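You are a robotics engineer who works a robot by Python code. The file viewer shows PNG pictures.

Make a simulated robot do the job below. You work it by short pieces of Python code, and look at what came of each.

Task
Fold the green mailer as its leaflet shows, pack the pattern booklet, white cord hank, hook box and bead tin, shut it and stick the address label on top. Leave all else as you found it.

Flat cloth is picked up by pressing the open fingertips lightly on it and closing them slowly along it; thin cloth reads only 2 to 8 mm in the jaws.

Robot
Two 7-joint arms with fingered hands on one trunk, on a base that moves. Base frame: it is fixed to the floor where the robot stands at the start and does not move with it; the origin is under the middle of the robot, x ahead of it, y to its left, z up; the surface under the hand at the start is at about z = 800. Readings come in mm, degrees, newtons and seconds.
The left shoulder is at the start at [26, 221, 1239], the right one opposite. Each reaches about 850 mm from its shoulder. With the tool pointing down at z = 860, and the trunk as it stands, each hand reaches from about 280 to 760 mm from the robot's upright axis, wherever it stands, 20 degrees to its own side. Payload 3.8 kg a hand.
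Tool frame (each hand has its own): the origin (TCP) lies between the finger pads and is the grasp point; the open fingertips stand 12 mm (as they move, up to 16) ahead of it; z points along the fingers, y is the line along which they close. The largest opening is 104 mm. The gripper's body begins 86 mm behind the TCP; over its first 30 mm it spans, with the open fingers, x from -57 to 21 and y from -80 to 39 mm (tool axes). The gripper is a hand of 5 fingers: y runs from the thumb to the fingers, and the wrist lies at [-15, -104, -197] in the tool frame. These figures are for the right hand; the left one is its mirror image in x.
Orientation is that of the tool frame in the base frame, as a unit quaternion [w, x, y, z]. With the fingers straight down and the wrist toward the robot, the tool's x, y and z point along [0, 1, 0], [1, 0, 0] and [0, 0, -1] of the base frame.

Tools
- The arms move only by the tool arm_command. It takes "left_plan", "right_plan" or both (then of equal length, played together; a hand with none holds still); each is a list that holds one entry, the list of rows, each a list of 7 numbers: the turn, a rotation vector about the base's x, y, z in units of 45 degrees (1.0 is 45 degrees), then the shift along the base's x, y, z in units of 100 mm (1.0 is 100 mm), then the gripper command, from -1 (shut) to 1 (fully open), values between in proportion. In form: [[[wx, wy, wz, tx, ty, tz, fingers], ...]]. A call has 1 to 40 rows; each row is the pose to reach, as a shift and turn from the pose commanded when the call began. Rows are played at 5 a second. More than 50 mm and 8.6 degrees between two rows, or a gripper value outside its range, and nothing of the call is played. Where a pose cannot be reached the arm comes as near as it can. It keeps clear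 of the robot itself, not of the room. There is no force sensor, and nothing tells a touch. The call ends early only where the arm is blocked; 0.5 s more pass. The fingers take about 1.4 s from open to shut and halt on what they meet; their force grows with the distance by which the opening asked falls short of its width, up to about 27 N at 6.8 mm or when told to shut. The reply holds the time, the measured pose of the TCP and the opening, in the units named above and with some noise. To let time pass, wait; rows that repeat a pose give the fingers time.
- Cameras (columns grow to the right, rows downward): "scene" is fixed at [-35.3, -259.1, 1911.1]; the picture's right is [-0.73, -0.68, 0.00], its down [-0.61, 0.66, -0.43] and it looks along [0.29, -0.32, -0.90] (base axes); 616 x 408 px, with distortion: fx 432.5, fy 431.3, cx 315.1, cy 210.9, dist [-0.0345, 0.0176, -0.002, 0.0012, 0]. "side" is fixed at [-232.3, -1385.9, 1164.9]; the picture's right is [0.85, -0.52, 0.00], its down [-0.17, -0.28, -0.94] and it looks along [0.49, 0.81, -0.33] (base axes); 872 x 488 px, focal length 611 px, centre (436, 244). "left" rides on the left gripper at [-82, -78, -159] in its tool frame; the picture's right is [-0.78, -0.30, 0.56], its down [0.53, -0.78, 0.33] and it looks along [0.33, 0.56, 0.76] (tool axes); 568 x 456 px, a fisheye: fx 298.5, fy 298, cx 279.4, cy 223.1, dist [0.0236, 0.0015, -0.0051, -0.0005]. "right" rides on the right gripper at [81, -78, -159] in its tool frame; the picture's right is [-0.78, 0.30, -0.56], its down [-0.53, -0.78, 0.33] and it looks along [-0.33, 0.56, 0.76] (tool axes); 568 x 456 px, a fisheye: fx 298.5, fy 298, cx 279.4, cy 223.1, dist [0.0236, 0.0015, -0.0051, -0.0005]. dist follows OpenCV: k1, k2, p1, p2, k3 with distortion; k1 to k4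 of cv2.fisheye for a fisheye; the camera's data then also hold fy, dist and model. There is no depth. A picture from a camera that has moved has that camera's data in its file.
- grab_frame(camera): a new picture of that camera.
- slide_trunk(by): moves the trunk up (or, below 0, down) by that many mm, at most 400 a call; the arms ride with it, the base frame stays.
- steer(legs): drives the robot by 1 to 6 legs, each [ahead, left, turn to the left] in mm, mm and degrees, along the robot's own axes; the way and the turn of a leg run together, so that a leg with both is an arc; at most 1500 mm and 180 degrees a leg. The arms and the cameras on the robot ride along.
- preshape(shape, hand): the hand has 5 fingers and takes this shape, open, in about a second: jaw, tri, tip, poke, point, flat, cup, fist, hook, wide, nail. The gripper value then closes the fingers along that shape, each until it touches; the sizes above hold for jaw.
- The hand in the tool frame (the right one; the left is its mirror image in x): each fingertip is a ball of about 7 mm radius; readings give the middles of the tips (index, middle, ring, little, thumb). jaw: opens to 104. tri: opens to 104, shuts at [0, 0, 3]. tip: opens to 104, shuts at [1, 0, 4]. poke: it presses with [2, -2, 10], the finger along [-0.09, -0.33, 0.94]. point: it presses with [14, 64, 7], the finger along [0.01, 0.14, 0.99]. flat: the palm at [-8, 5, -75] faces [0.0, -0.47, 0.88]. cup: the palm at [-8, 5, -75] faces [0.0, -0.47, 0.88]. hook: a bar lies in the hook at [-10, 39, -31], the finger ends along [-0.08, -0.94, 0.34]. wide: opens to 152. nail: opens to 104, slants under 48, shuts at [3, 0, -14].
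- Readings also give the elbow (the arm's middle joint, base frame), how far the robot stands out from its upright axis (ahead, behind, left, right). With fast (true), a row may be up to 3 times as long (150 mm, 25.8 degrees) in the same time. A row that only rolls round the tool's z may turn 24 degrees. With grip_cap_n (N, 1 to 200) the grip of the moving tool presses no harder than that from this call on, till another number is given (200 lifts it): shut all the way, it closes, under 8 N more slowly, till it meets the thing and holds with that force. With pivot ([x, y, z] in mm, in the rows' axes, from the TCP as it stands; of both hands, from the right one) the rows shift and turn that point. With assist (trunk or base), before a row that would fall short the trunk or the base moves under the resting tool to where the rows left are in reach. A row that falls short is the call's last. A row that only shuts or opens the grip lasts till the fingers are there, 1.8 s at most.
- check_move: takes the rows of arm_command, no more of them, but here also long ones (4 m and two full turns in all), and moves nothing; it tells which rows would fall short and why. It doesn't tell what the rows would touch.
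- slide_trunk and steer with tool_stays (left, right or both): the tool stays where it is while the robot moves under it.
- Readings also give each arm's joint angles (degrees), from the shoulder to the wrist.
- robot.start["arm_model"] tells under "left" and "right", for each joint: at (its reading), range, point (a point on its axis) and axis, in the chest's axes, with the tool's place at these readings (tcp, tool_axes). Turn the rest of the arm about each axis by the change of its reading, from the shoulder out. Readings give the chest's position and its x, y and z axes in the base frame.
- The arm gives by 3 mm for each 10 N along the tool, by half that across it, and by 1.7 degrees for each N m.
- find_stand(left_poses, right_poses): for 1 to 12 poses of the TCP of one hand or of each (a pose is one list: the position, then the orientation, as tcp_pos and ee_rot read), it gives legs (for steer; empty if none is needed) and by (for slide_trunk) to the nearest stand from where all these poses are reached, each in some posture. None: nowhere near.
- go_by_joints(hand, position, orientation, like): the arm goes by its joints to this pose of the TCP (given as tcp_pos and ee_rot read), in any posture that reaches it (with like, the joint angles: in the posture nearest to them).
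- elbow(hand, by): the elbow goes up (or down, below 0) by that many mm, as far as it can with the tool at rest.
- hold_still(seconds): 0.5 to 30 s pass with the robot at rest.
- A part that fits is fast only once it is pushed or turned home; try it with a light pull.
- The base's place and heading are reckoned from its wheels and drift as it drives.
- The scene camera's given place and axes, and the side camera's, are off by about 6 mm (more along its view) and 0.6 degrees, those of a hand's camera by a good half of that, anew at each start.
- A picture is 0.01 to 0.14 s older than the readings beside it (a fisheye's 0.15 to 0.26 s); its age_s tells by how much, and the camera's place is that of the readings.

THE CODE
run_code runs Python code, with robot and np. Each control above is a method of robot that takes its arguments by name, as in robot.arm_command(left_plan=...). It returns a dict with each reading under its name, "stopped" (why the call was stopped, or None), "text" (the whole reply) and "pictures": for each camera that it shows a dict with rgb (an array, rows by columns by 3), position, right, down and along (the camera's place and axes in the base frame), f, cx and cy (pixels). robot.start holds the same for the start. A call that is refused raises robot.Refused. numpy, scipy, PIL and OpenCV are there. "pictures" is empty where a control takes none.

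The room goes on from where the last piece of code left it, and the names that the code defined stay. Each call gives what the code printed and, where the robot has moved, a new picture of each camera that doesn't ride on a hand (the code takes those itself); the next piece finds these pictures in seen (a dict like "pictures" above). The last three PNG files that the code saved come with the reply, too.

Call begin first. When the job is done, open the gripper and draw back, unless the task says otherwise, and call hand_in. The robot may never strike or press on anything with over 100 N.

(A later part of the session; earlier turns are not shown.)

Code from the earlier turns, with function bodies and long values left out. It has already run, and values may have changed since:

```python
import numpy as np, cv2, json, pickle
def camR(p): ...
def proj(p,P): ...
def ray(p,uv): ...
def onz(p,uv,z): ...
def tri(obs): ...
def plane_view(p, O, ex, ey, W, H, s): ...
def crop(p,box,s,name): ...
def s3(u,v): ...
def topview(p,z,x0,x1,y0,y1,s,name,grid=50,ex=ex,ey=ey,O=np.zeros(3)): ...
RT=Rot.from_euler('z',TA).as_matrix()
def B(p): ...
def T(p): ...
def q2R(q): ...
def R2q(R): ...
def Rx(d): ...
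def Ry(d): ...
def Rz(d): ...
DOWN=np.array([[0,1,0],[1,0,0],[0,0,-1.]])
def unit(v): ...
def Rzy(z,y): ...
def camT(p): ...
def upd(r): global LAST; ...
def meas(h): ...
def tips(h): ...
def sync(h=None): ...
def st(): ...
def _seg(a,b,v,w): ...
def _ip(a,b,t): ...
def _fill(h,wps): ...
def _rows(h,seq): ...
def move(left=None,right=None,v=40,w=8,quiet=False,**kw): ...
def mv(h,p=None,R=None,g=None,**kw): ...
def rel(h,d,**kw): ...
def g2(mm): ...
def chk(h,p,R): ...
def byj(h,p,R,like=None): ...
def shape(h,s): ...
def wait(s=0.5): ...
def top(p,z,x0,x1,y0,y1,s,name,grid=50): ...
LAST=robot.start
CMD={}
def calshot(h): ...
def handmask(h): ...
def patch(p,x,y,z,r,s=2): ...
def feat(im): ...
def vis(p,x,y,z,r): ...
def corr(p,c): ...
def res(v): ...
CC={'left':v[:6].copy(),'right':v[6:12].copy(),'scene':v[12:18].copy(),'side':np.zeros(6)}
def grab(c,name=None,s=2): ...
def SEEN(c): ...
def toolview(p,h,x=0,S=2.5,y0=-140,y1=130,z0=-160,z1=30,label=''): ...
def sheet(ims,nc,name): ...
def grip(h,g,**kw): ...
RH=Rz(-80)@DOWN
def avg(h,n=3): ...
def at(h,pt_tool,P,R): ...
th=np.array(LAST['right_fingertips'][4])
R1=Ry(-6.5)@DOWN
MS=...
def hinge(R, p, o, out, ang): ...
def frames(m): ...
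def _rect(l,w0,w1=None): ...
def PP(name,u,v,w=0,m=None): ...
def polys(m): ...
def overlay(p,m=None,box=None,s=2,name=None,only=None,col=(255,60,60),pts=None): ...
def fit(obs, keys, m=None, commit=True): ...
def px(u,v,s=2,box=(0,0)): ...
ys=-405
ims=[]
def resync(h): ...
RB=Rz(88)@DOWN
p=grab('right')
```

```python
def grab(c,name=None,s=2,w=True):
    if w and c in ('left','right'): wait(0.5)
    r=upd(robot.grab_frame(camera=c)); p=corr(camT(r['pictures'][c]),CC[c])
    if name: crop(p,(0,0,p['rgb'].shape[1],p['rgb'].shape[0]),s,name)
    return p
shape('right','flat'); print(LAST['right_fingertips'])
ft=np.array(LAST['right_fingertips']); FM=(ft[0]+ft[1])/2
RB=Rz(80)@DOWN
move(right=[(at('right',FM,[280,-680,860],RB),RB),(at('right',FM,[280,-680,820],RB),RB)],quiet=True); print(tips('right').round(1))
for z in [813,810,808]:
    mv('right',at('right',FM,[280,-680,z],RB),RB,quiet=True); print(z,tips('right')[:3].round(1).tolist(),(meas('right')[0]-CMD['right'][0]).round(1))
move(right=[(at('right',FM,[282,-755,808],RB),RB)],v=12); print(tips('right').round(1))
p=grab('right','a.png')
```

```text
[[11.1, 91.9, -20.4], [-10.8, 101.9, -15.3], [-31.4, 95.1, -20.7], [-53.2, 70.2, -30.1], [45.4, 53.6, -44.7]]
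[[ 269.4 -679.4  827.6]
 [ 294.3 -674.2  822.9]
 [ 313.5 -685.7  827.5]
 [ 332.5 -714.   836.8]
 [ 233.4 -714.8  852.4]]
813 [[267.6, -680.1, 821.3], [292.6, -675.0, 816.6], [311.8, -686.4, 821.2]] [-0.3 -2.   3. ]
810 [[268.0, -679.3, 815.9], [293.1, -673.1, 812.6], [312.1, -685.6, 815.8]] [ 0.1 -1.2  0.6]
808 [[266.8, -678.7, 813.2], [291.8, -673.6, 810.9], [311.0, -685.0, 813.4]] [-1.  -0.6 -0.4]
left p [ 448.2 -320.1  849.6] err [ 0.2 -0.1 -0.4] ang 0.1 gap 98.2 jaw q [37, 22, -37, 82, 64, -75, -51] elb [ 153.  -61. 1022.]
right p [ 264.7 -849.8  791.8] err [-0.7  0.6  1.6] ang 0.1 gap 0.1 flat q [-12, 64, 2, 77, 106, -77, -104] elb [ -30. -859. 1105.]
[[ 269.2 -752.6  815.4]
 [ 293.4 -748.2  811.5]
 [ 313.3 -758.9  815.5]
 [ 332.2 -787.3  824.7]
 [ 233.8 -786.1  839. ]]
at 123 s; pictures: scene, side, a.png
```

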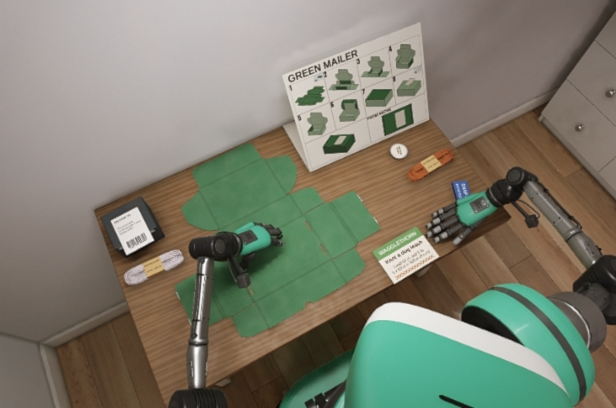

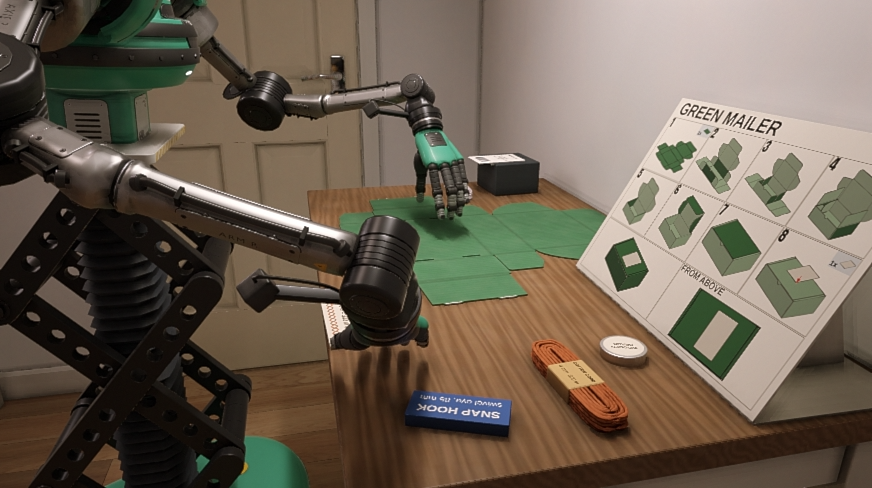

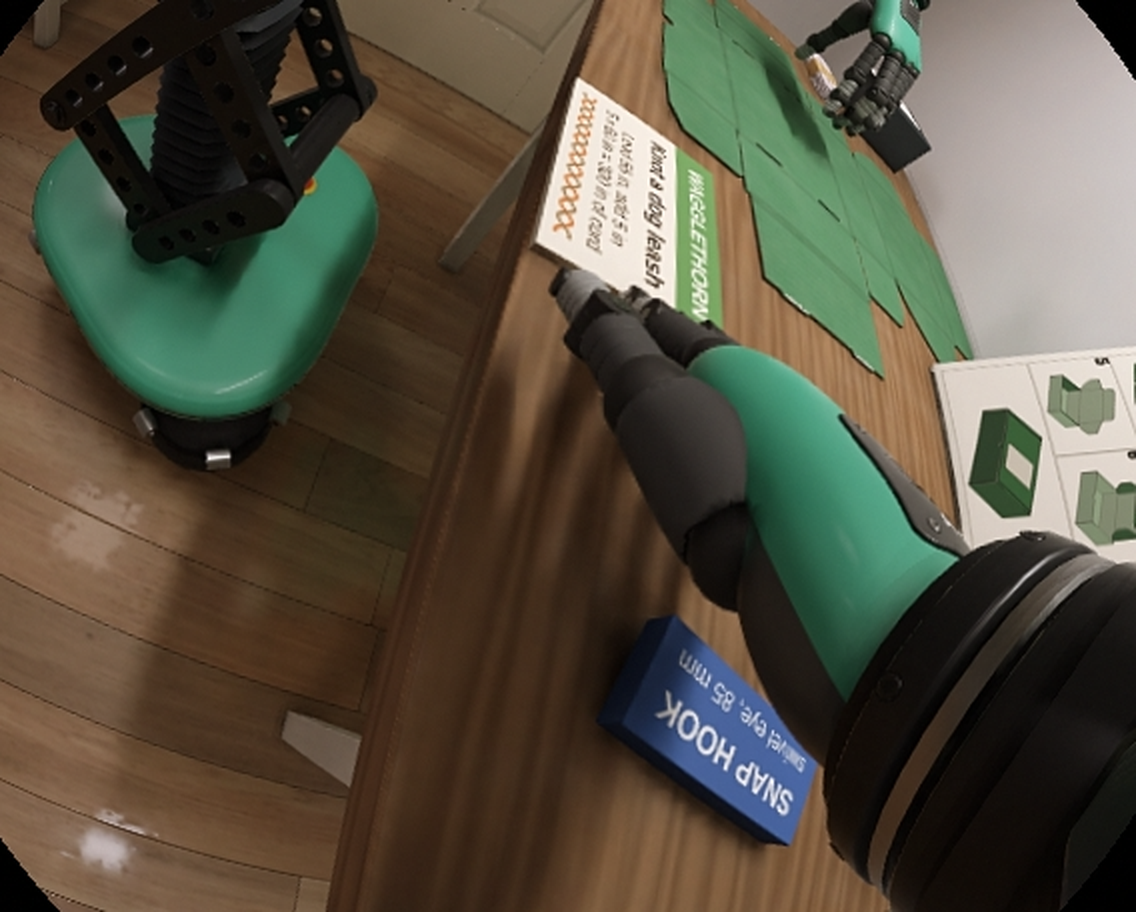

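```python
move(right=[(at('right',FM,[282,-755,830],RB),RB),(at('right',FM,[276,-665,830],RB),RB)],quiet=True)
for z in [812,808,805,802,799]:
    mv('right',at('right',FM,[276,-665,z],RB),RB,quiet=True); print(z,tips('right')[:3].round(1).tolist(),(meas('right')[0]-CMD['right'][0]).round(1),LAST['right_fingertips'][:3])
move(right=[(at('right',FM,[277,-690,799],RB),RB)],v=8); print(tips('right').round(1))
p=grab('right','a.png')
```

```text
812 [[263.5, -664.0, 817.9], [287.0, -658.5, 813.0], [307.7, -670.3, 817.9]] [-0.3 -0.9  0.4] [[12.3, 96.6, -23.4], [-9.9, 106.1, -18.6], [-32.3, 98.0, -23.5]]
808 [[262.8, -663.8, 815.0], [287.0, -657.0, 810.9], [307.0, -670.1, 814.9]] [-1.  -0.5  0.9] [[12.3, 96.6, -23.4], [-10.4, 107.4, -19.4], [-32.3, 98.0, -23.5]]
805 [[263.6, -664.1, 813.6], [288.1, -656.8, 810.8], [307.8, -670.4, 813.7]] [-0.3 -0.7  2.2] [[12.3, 96.6, -23.4], [-10.5, 108.0, -20.5], [-32.3, 98.0, -23.5]]
802 [[263.0, -663.7, 812.6], [288.4, -657.0, 811.2], [307.1, -670.0, 812.9]] [-0.7 -0.3  3.9] [[12.3, 96.6, -23.4], [-11.6, 107.6, -21.8], [-32.3, 98.0, -23.5]]
799 [[264.2, -663.8, 810.9], [288.5, -656.5, 810.0], [308.4, -670.1, 811.3]] [ 0.6 -0.   4.1] [[12.3, 96.6, -23.4], [-10.4, 107.9, -22.1], [-32.3, 98.0, -23.5]]
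left p [ 447.2 -319.9  850.8] err [-0.8  0.1  0.8] ang 0.2 gap 98.2 jaw q [37, 22, -37, 82, 64, -74, -51] elb [ 155.  -63. 1025.]
right p [ 260.5 -784.6  786.6] err [0.2 0.9 5.5] ang 1.5 gap 96.1 flat q [-18, 63, 2, 89, 105, -70, -97] elb [ -48. -856. 1104.]
[[ 266.1 -689.4  813.3]
 [ 288.9 -680.6  811.4]
 [ 308.9 -693.3  813.2]
 [ 327.  -722.3  823.3]
 [ 229.2 -722.1  835.1]]
at 130 s; pictures: scene, side, a.png
```

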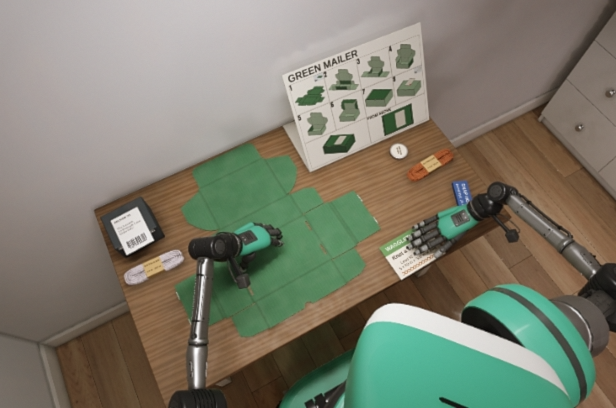

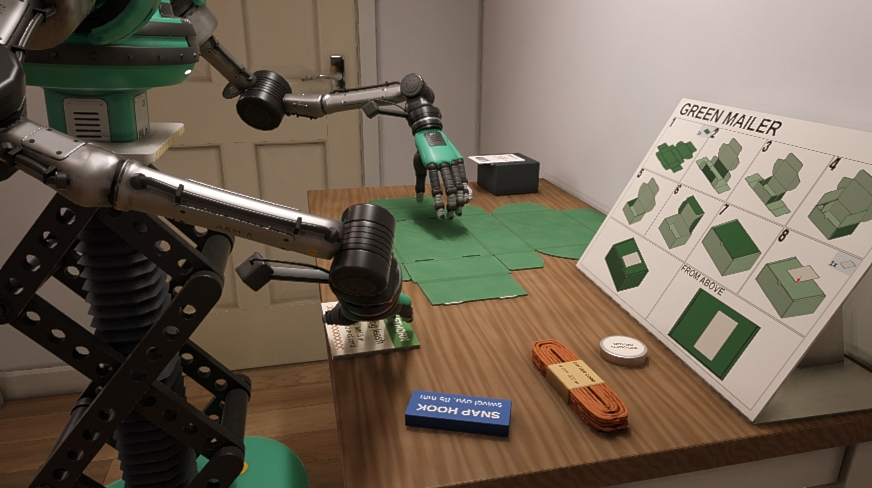

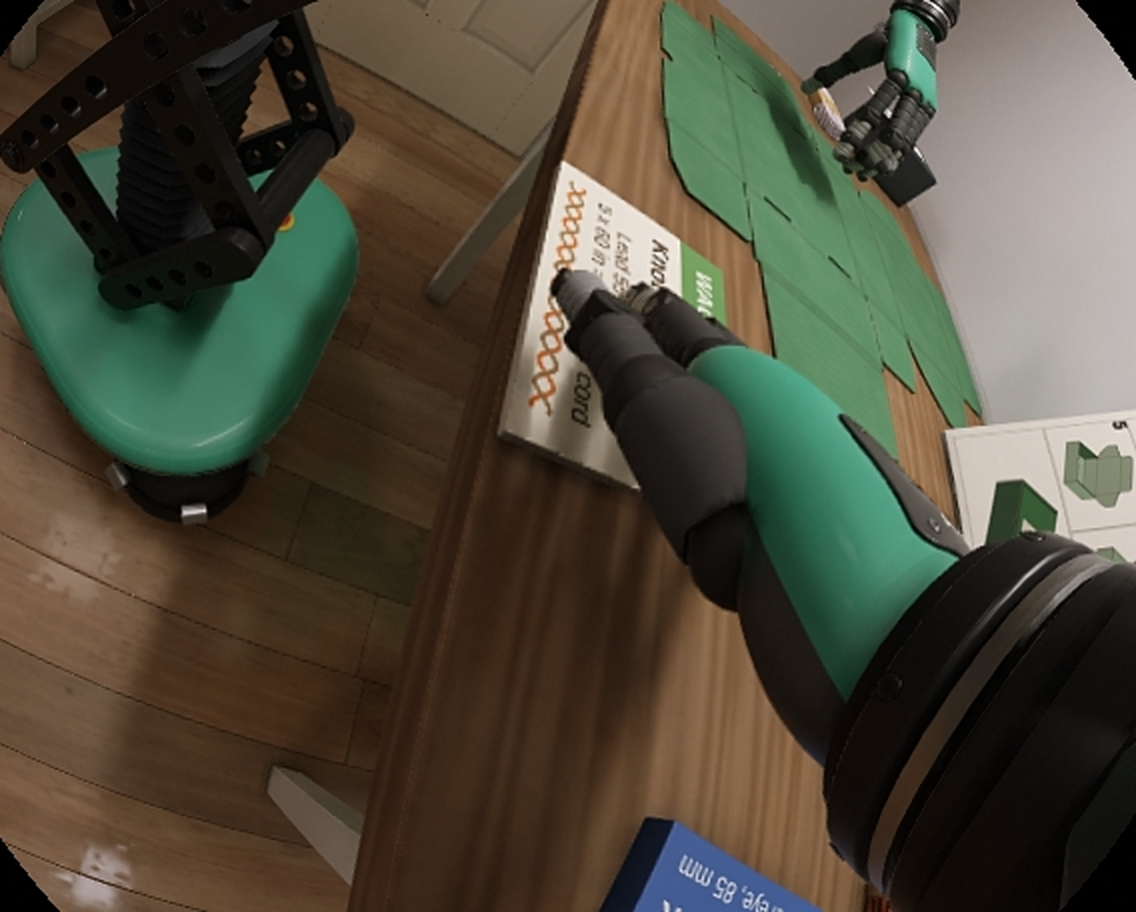

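```python
move(right=[(at('right',FM,[279,-742,799],RB),RB)],v=10,quiet=True)
move(right=[(at('right',FM,[279,-742,850],RB),RB),([330,-740,900],Rz(40)@DOWN)],quiet=True)
mv('left',[430,-250,880],Rz(-60)@DOWN,quiet=True); shape('left','flat'); print(LAST['left_fingertips'])
p=grab('right'); q=grab('left'); top(p,803.5,180,830,-1000,-200,1.5,'a.png'); top(q,803.5,180,830,-700,-50,1.5,'b.png')
```

```text
[[-11.2, 92.9, -20.9], [10.8, 101.6, -15.6], [31.8, 92.0, -18.1], [53.2, 71.2, -30.9], [-47.9, 51.8, -45.7]]
at 136 s; pictures: scene, side, a.png, b.png
```

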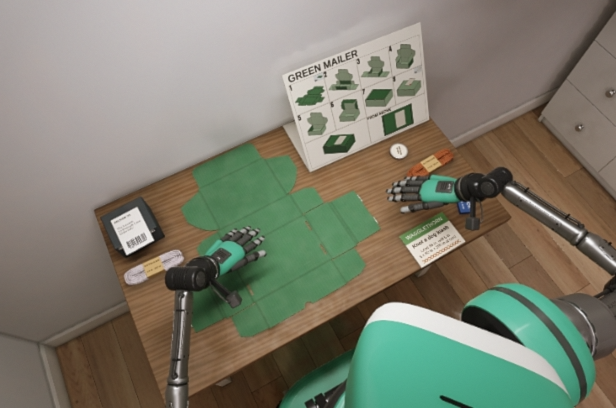

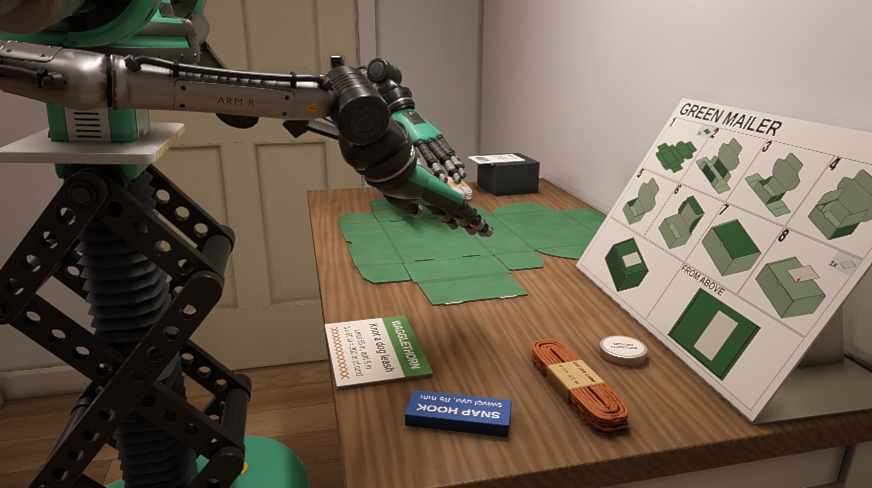

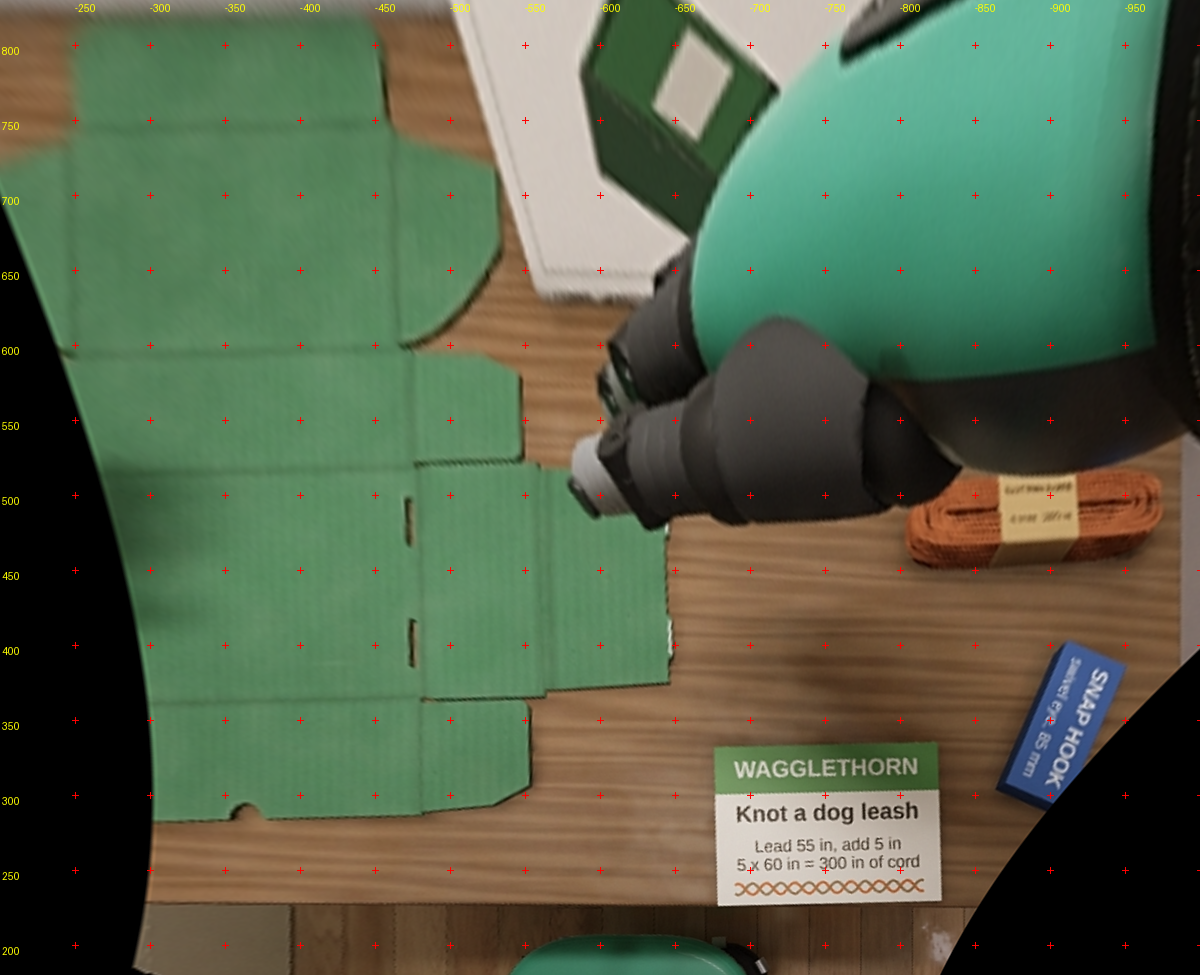

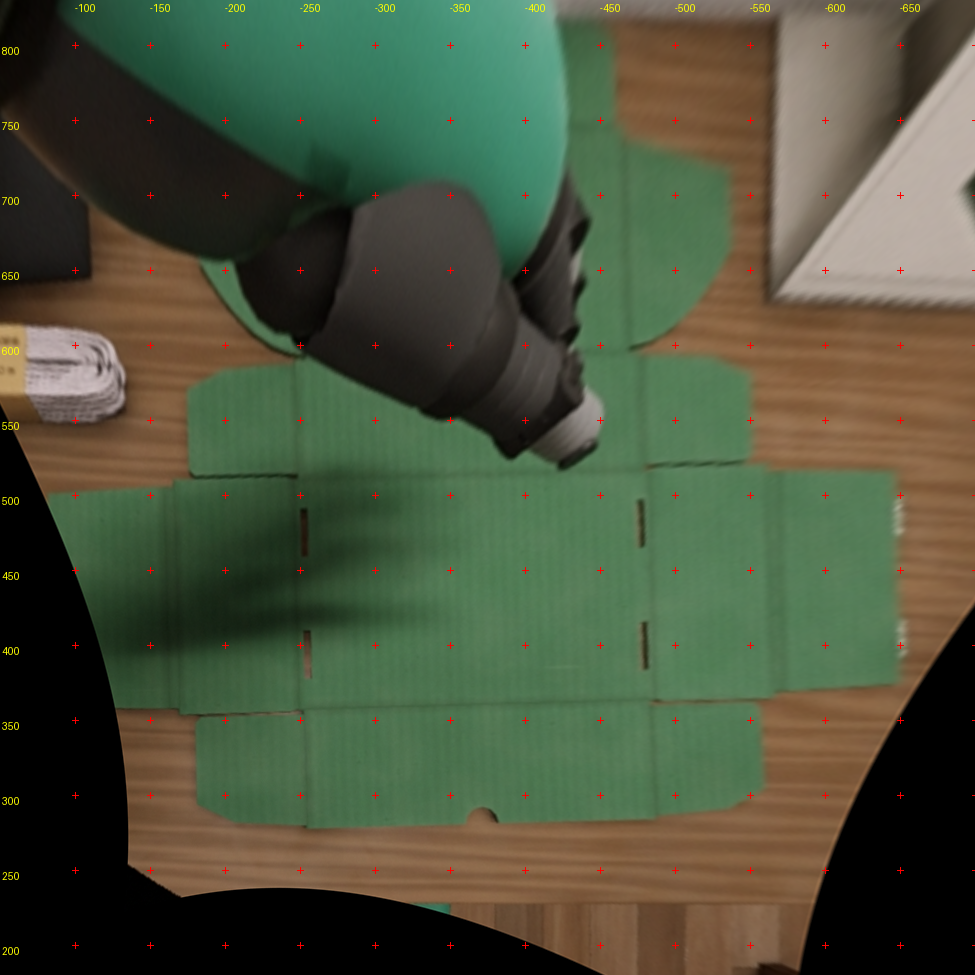

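```python
MS.update(x=439.5,y=-366,yaw=1.6,z=803.3)
FL=np.array([10.8,101.6,-15.6]); RH=Rz(-80)@DOWN
move(left=[(at('left',FL,[485,-372,850],RH),RH),(at('left',FL,[485,-372,815],RH),RH),(at('left',FL,[485,-372,798],RH),RH)],v=20); print(tips('left').round(1))
RH=Rz(-81.6)@DOWN
move(left=[(at('left',FL,[405,-372,798],RH),RH)],v=10); print(tips('left').round(1))
q=grab('left'); top(q,803.3,180,700,-700,-150,2,'b.png')
```

```text
left p [ 456.7 -272.9  785.8] err [-0.   0.9  3.4] ang 0.9 gap 0.0 flat q [35, 23, -35, 70, 68, -69, -65] elb [ 144.  -62. 1015.]
right p [ 329.8 -740.1  901.3] err [-0.2 -0.1  1.3] ang 0.2 gap 0.0 flat q [-36, 70, 24, 114, 89, -50, -34] elb [ -61. -876. 1153.]
[[ 462.2 -368.   808.9]
 [ 486.3 -376.8  809. ]
 [ 505.1 -363.6  811.2]
 [ 522.9 -334.5  820.5]
 [ 425.4 -334.4  833. ]]
left p [ 381.8 -274.5  784.9] err [ 2.3 -1.4  2.5] ang 1.6 gap 95.8 flat q [22, 31, -34, 91, 67, -67, -58] elb [  85.  -19. 1003.]
right p [ 330.3 -740.5  901.1] err [ 0.3 -0.5  1.1] ang 0.2 gap 0.0 flat q [-36, 70, 24, 114, 89, -50, -34] elb [ -61. -876. 1153.]
[[ 384.4 -370.2  812.4]
 [ 408.7 -376.3  808. ]
 [ 427.9 -365.9  811.5]
 [ 446.1 -337.5  819.4]
 [ 349.1 -335.5  833.6]]
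at 141 s; pictures: scene, side, b.png
```

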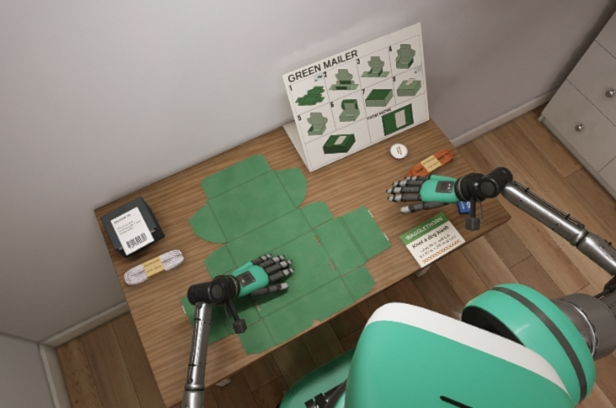

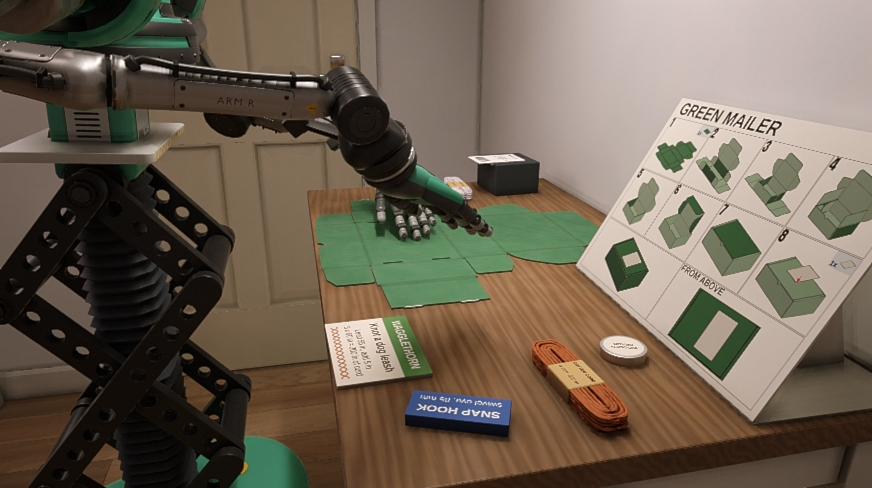

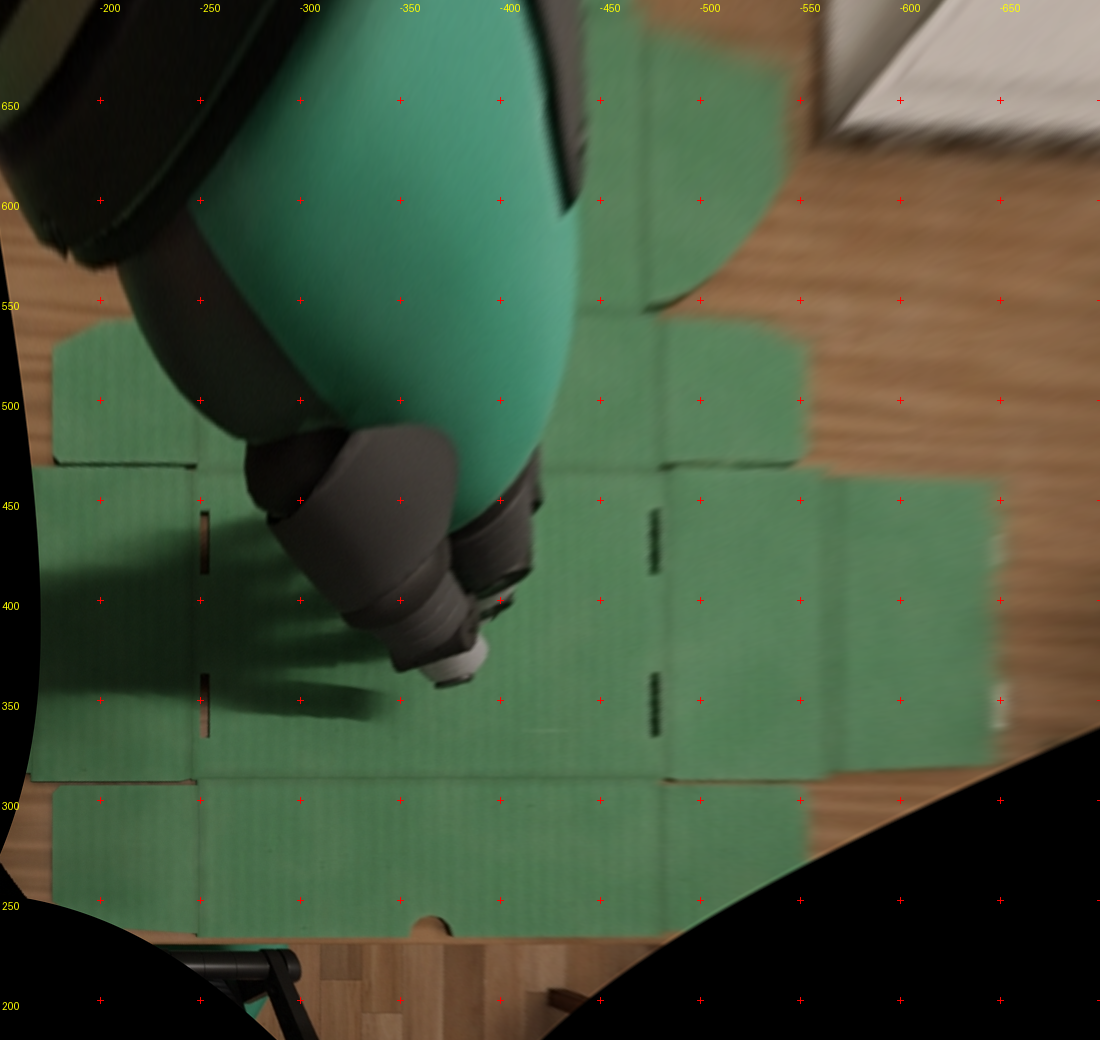

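```python
move(left=[(at('left',FL,[405,-372,825],RH),RH),(at('left',FL,[440,-372,825],RH),RH),(at('left',FL,[440,-372,794],RH),RH)],v=20,quiet=True); print(tips('left').round(1))
move(left=[(at('left',FL,[410,-372,794],RH),RH)],v=6); print(tips('left').round(1))
q=grab('left'); top(q,803,170,600,-700,-150,2,'b.png')
```

```text
[[ 417.9 -370.6  808.9]
 [ 441.1 -380.   807.1]
 [ 462.  -364.7  808.8]
 [ 479.5 -337.5  817.9]
 [ 383.  -334.2  830.5]]
left p [ 386.5 -274.9  781.1] err [ 2.  -1.9  2.7] ang 1.5 gap 95.8 flat q [23, 30, -34, 90, 67, -67, -59] elb [  89.  -22. 1001.]
right p [ 329.7 -740.3  899.6] err [-0.3 -0.3 -0.4] ang 0.2 gap 0.0 flat q [-36, 70, 24, 114, 89, -50, -34] elb [ -60. -876. 1152.]
[[ 389.  -372.3  808.4]
 [ 413.2 -378.8  807.9]
 [ 433.9 -366.6  808.5]
 [ 450.5 -338.6  815.8]
 [ 353.9 -336.   829.8]]
at 144 s; pictures: scene, side, b.png
```

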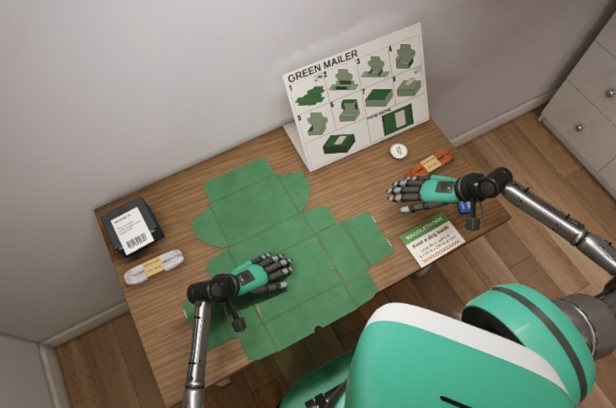

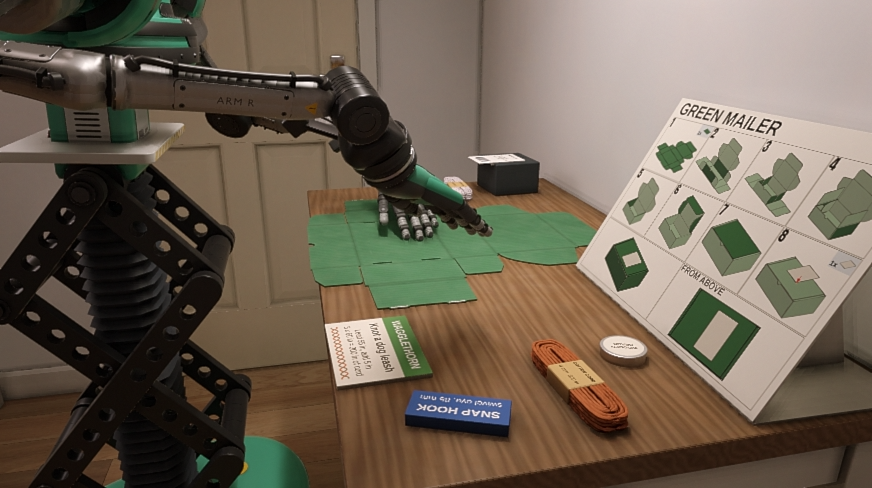

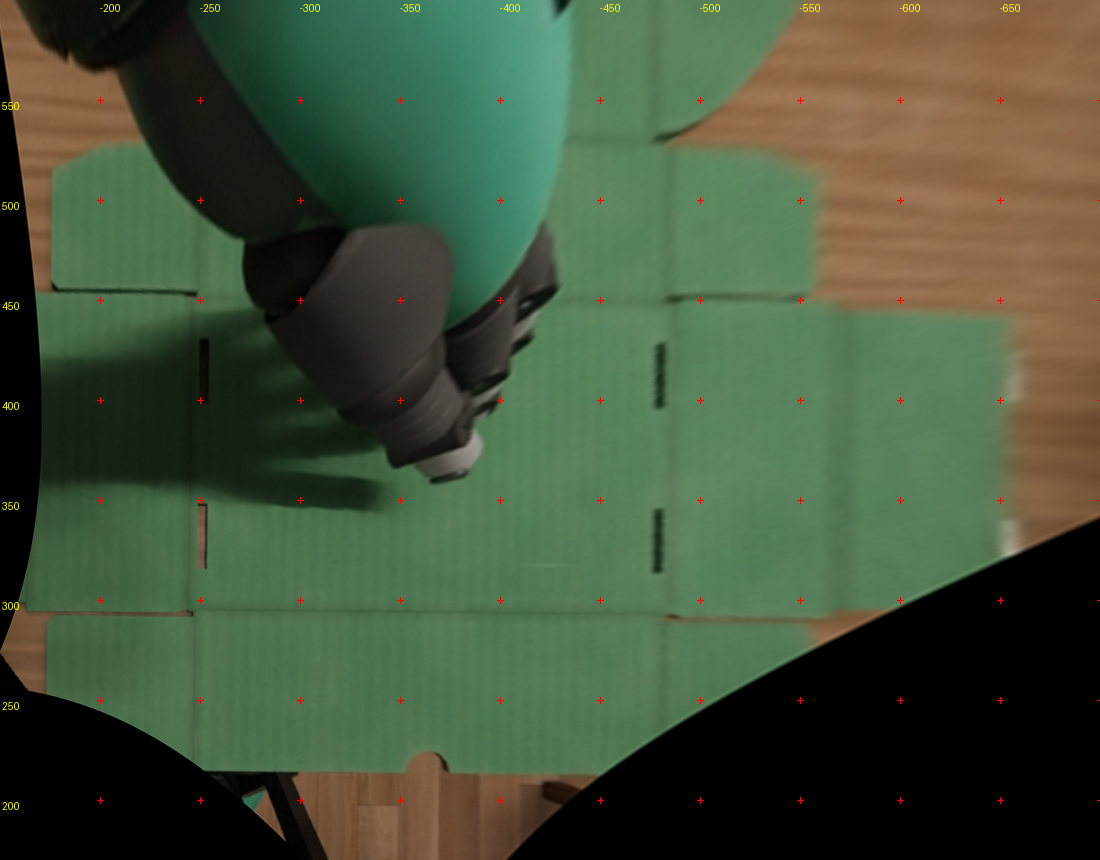

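```python
MS.update(x=370.5,y=-364.5,yaw=-0.6)
shape('right','nail'); grip('right',g2(44)); print(LAST['right_fingertips']); th=np.array(LAST['right_fingertips'][4])
for yaw in (0,20,35):
    R2=Rz(yaw)@Ry(-26)@DOWN
    print(yaw,chk('right',at('right',th,[200,-440,790],R2),R2))
overlay(grab('right'),name='a.png'); overlay(grab('side'),box=(280,160,620,330),s=4,name='b.png')
```

```text
[[1.5, 29.3, -14.6], [-9.1, -4.0, -46.7], [-23.9, -7.1, -56.0], [-36.3, -9.1, -62.1], [1.2, -29.9, -14.6]]
0 right hand would fall short: row 1 (row 1: the arm would meet the robot's body; short by 45.0 mm and 7.0 degrees; another posture of the arm reaches the last pose; with assist the robot looks for a place from which the rows are in reach)
right fingertips at the last pose, as now bent (base frame): [[105.0, -497.0, 815.0], [60.0, -493.0, 830.0], [49.0, -506.0, 836.0], [41.0, -515.0, 842.0], [54.0, -480.0, 790.0]]
20 every row is in reach
right fingertips at the last pose, as now bent (base frame): [[107.0, -479.0, 815.0], [64.0, -490.0, 830.0], [58.0, -506.0, 836.0], [53.0, -518.0, 842.0], [54.0, -481.0, 790.0]]
35 every row is in reach
right fingertips at the last pose, as now bent (base frame): [[105.0, -465.0, 815.0], [66.0, -487.0, 830.0], [64.0, -505.0, 836.0], [63.0, -516.0, 842.0], [54.0, -481.0, 790.0]]
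at 148 s; pictures: scene, side, a.png, b.png
```

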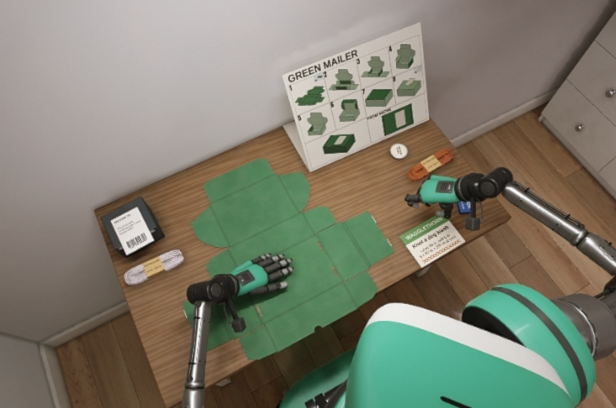

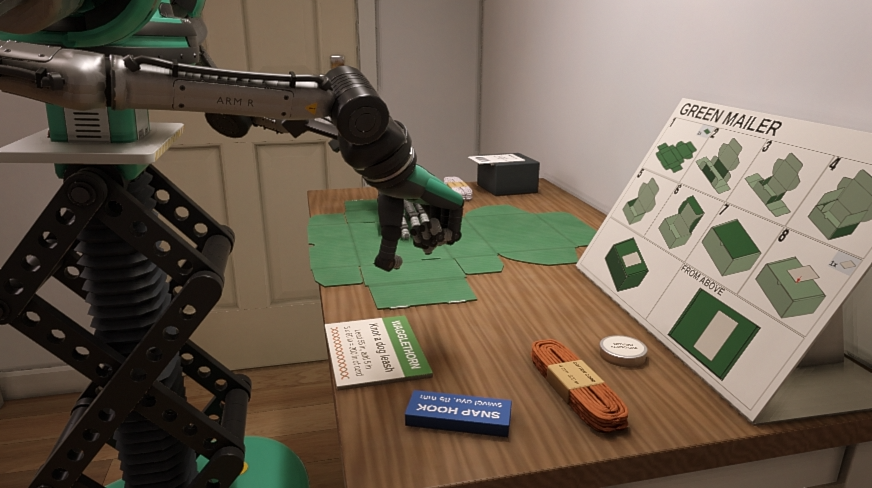

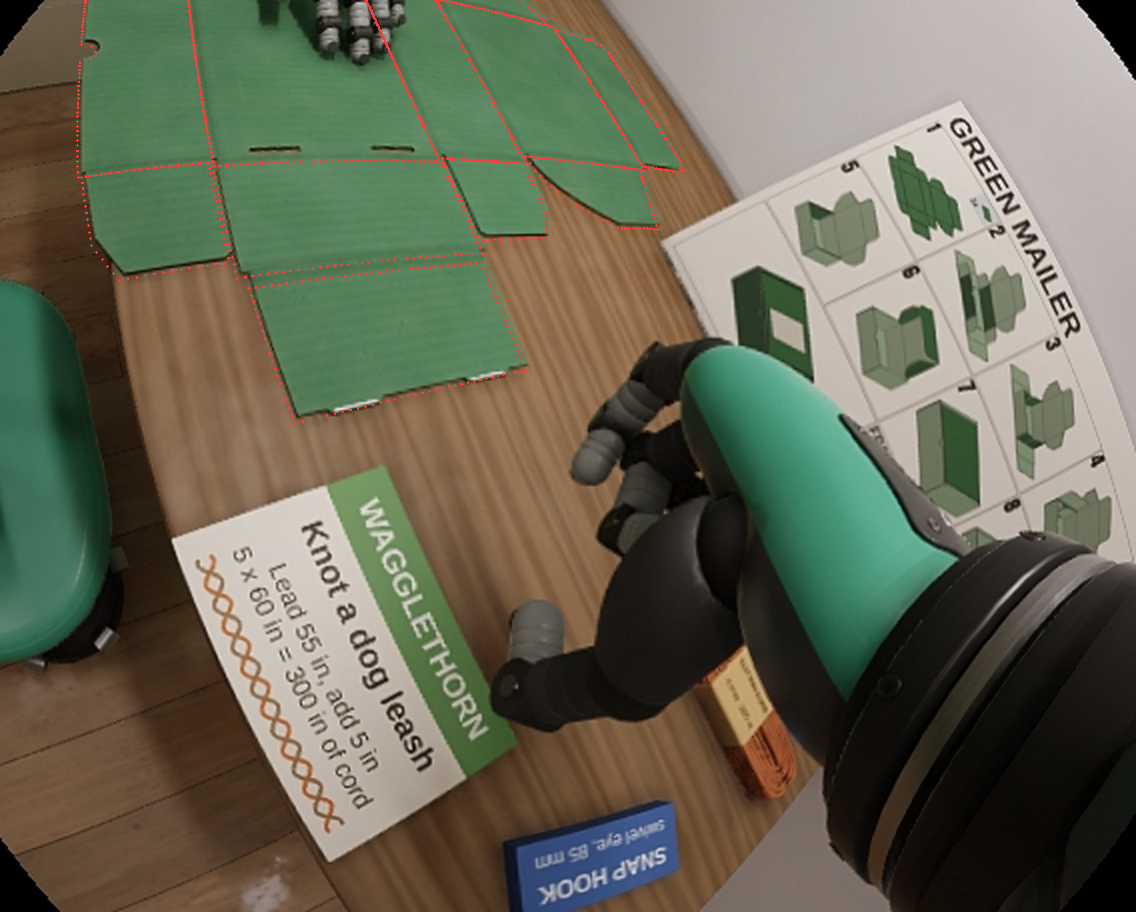

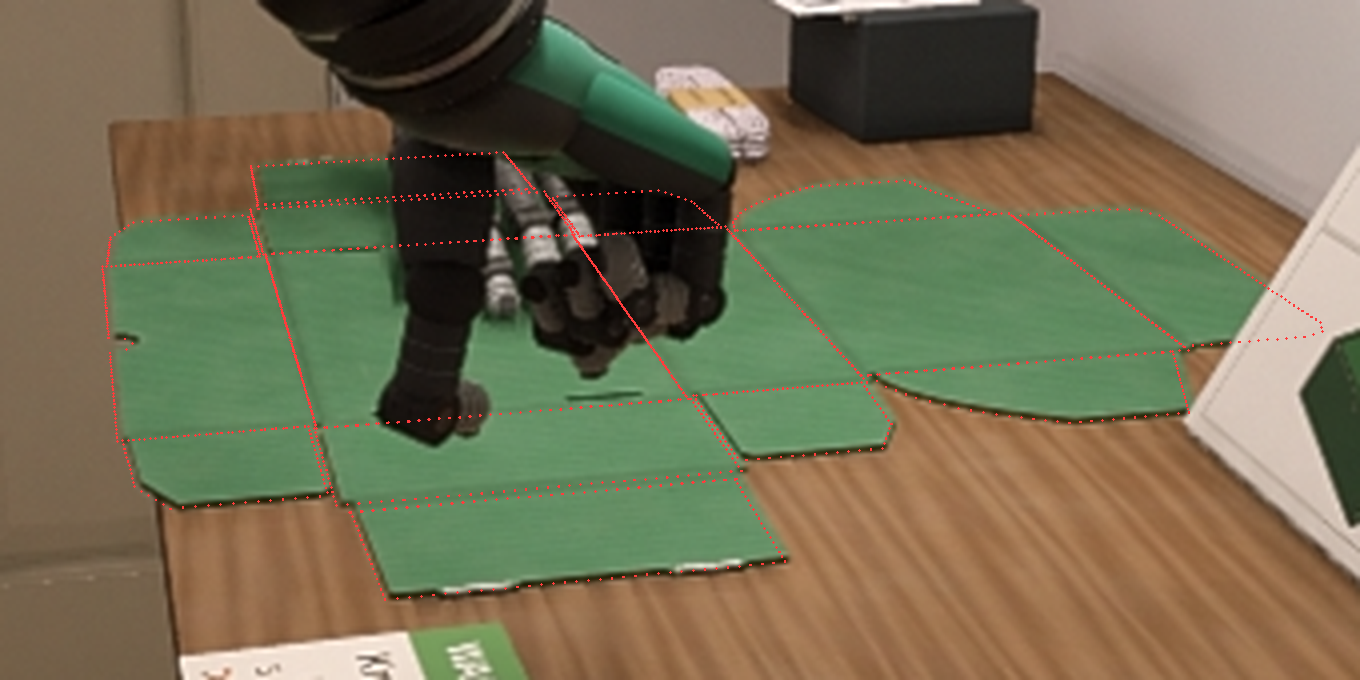

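```python
MS.update(x=371.5,y=-363,yaw=-0.6)
def PA(name,ang,u,v,w,**kw):
    m=dict(MS); m[name]=ang; m.update(kw); return PP(name,u,v,w,m)
R2=Rz(25)@Ry(-26)@DOWN
ok=move(right=[(at('right',th,[230,-520,870],R2),R2),(at('right',th,[200,-432,830],R2),R2),(at('right',th,[200,-432,788],R2),R2)],v=30); print(tips('right')[[0,4]].round(1))
if ok:
    mv('right',at('right',th,[219.5,-432,788],R2),R2,v=10,quiet=True); print(tips('right')[[0,4]].round(1))
    crop(grab('side'),(270,190,420,310),6,'b.png')
    wp=[(at('right',th,PA('F',a,r,68,-10.5),R2),R2) for a,r in [(0,75),(5,75),(10,74.5),(14,74),(20,69),(28,67),(36,66),(45,66)]]
    move(right=wp); print(tips('right')[[0,4]].round(1)); MS['F']=45
    overlay(grab('side'),box=(270,160,520,330),s=5,name='c.png'); overlay(grab('right'),name='a.png')
```

```text
left p [ 386.5 -275.9  784. ] err [ 2.  -2.8  5.6] ang 2.3 gap 0.0 flat q [22, 31, -34, 90, 68, -67, -60] elb [  89.  -23. 1002.]
right p [ 230.6 -418.   788.4] err [-0.1  1.   0.4] ang 0.1 gap 44.1 nail q [-43, 9, -20, 124, 0, -15, -11] elb [-211. -630. 1018.]
[[ 248.  -408.2  814.4]
 [ 199.9 -431.   788.4]]
[[ 266.7 -408.3  813. ]
 [ 217.6 -430.6  786.3]]
left p [ 387.  -275.7  786.8] err [ 2.6 -2.6  8.4] ang 3.0 gap 96.1 flat q [22, 31, -34, 90, 69, -67, -60] elb [  88.  -18. 1005.]
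right p [ 268.9 -417.3  841. ] err [-3.1 -0.7 -1.1] ang 0.4 gap 44.0 nail q [-37, 10, -22, 131, -2, -27, -5] elb [-190. -636. 1002.]
[[ 286.2 -407.5  867.1]
 [ 237.6 -430.1  841.2]]
at 155 s; pictures: scene, side, b.png, c.png, a.png
```

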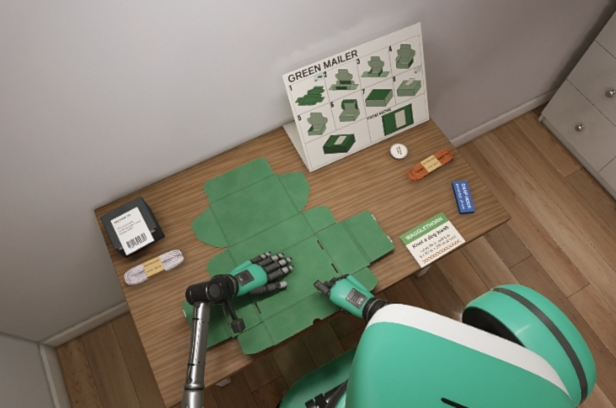

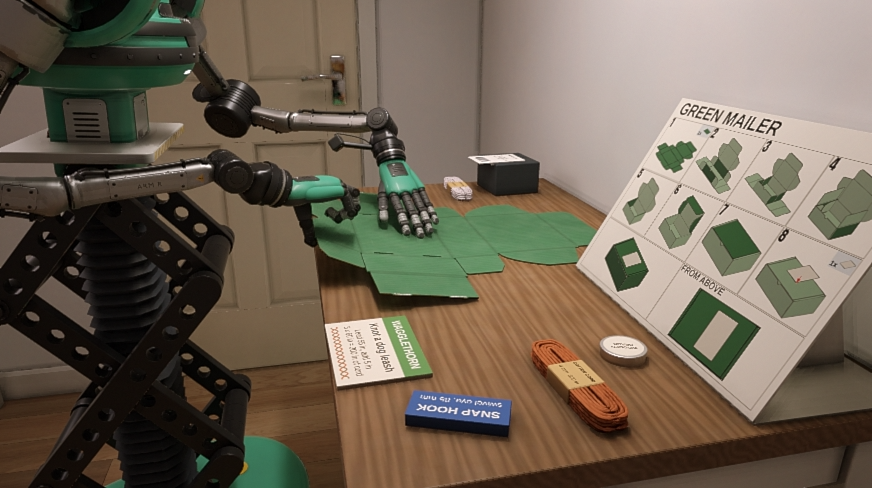

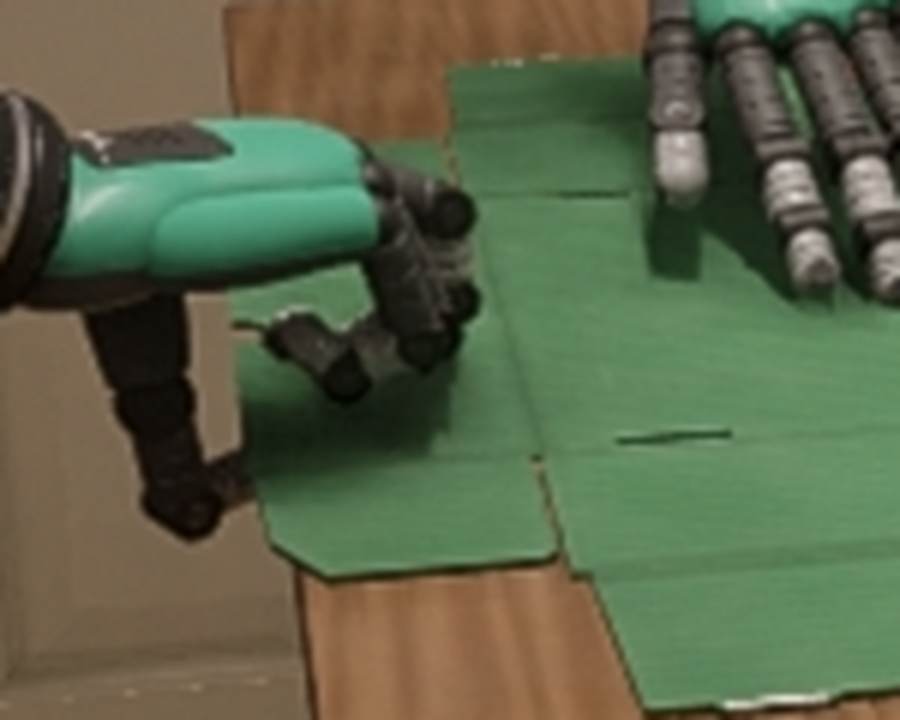

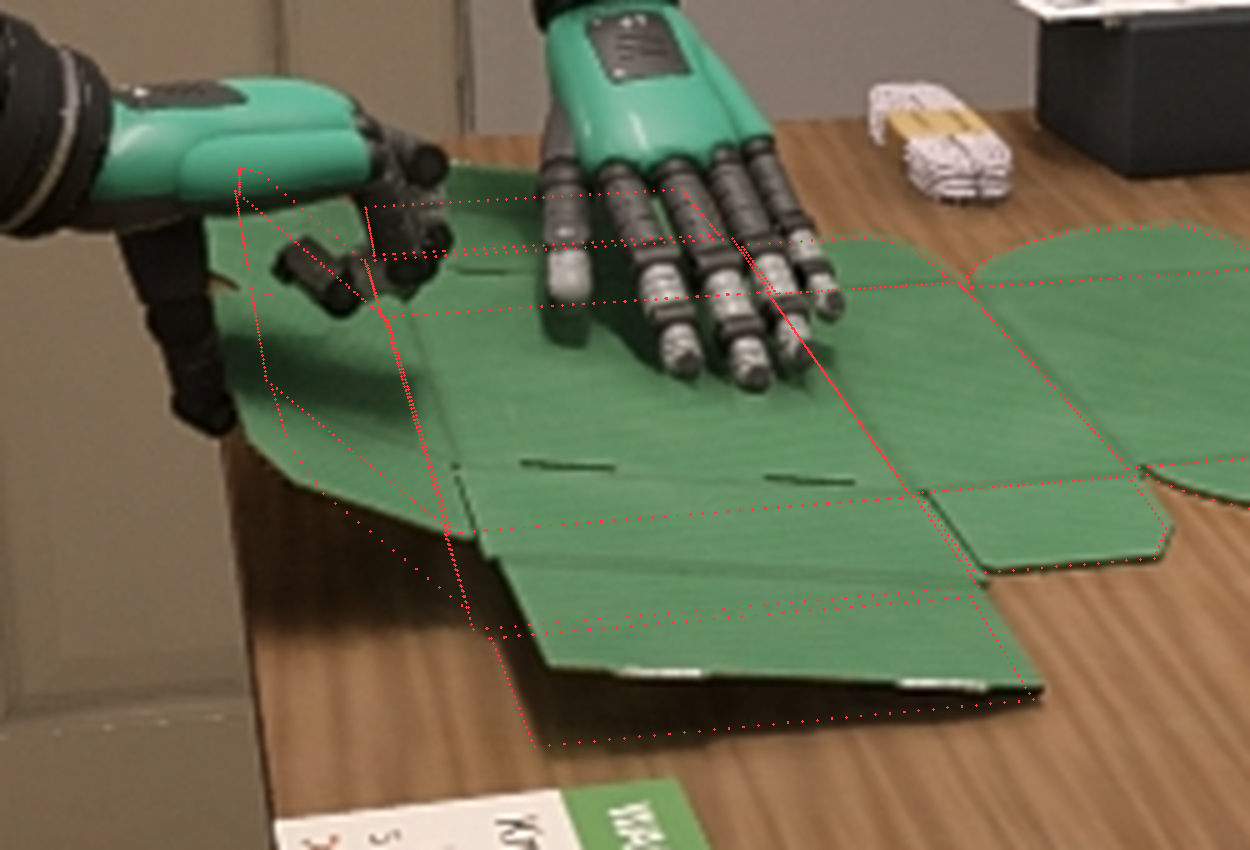

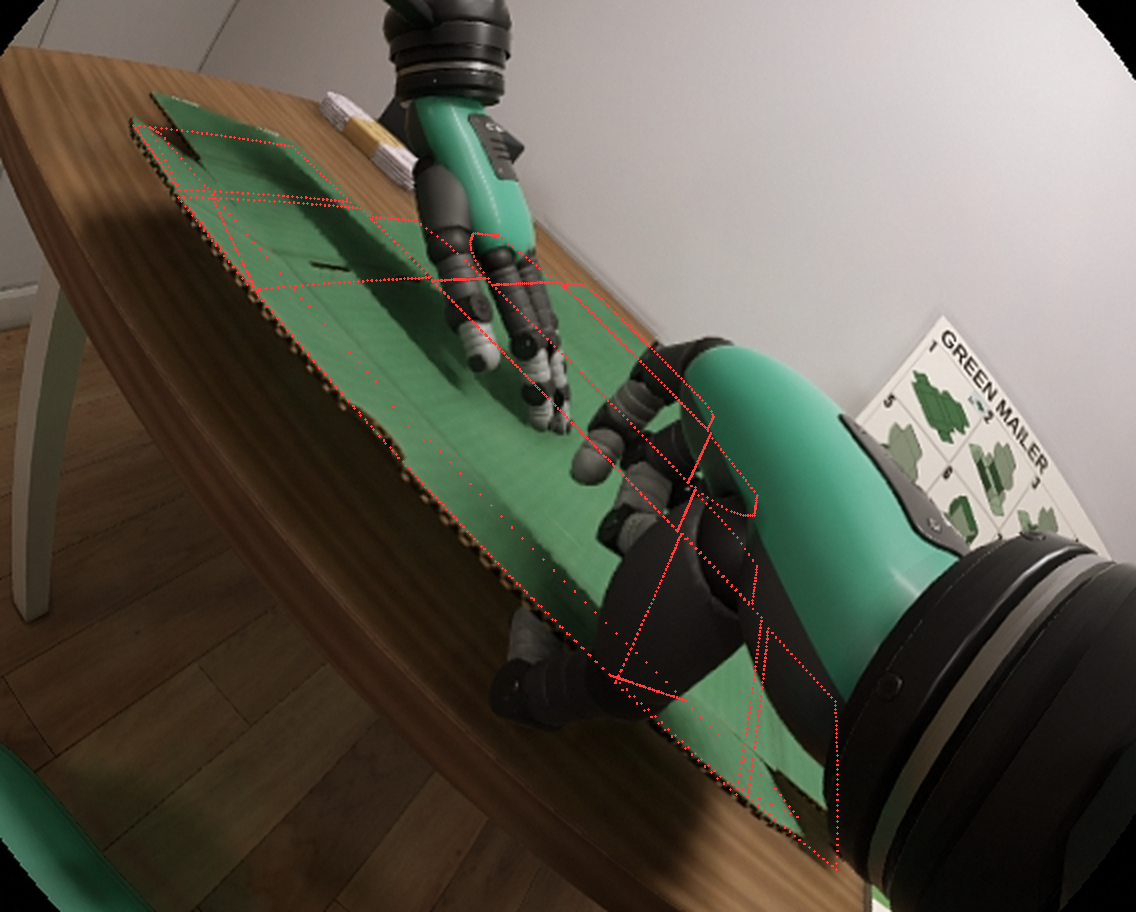

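```python
move(left=[(at('left',FL,[410,-360,880],RH),RH)],v=20,quiet=True)
shape('left','point'); print(LAST['left_fingertips']); IL=np.array(LAST['left_fingertips'][0])
RP=Rz(-82)@Ry(-10)@DOWN
move(left=[(at('left',IL,[352,-345,880],RP),RP)]); print(tips('left').round(1))
overlay(grab('side'),box=(270,160,620,330),s=4,name='c.png'); overlay(grab('left'),name='a.png')
```

```text
[[-13.8, 63.5, -0.4], [8.5, -7.8, -53.8], [24.8, -11.4, -57.0], [38.8, -12.0, -59.9], [-19.1, 33.1, -26.9]]
left p [ 356.6 -281.3  868. ] err [-0.4 -0.1 -0.6] ang 0.3 gap 96.1 point q [17, 37, -27, 106, 76, -70, -54] elb [  65.   11. 1010.]
right p [ 272.7 -416.5  840.1] err [ 0.7  0.1 -2. ] ang 0.2 gap 43.9 nail q [-36, 10, -22, 131, -2, -28, -5] elb [-185. -634.  999.]
[[ 351.6 -345.1  879.1]
 [ 362.5 -264.2  923.1]
 [ 377.6 -258.1  928.5]
 [ 390.4 -254.9  932.7]
 [ 342.5 -310.2  899.9]]
at 159 s; pictures: scene, side, c.png, a.png
```

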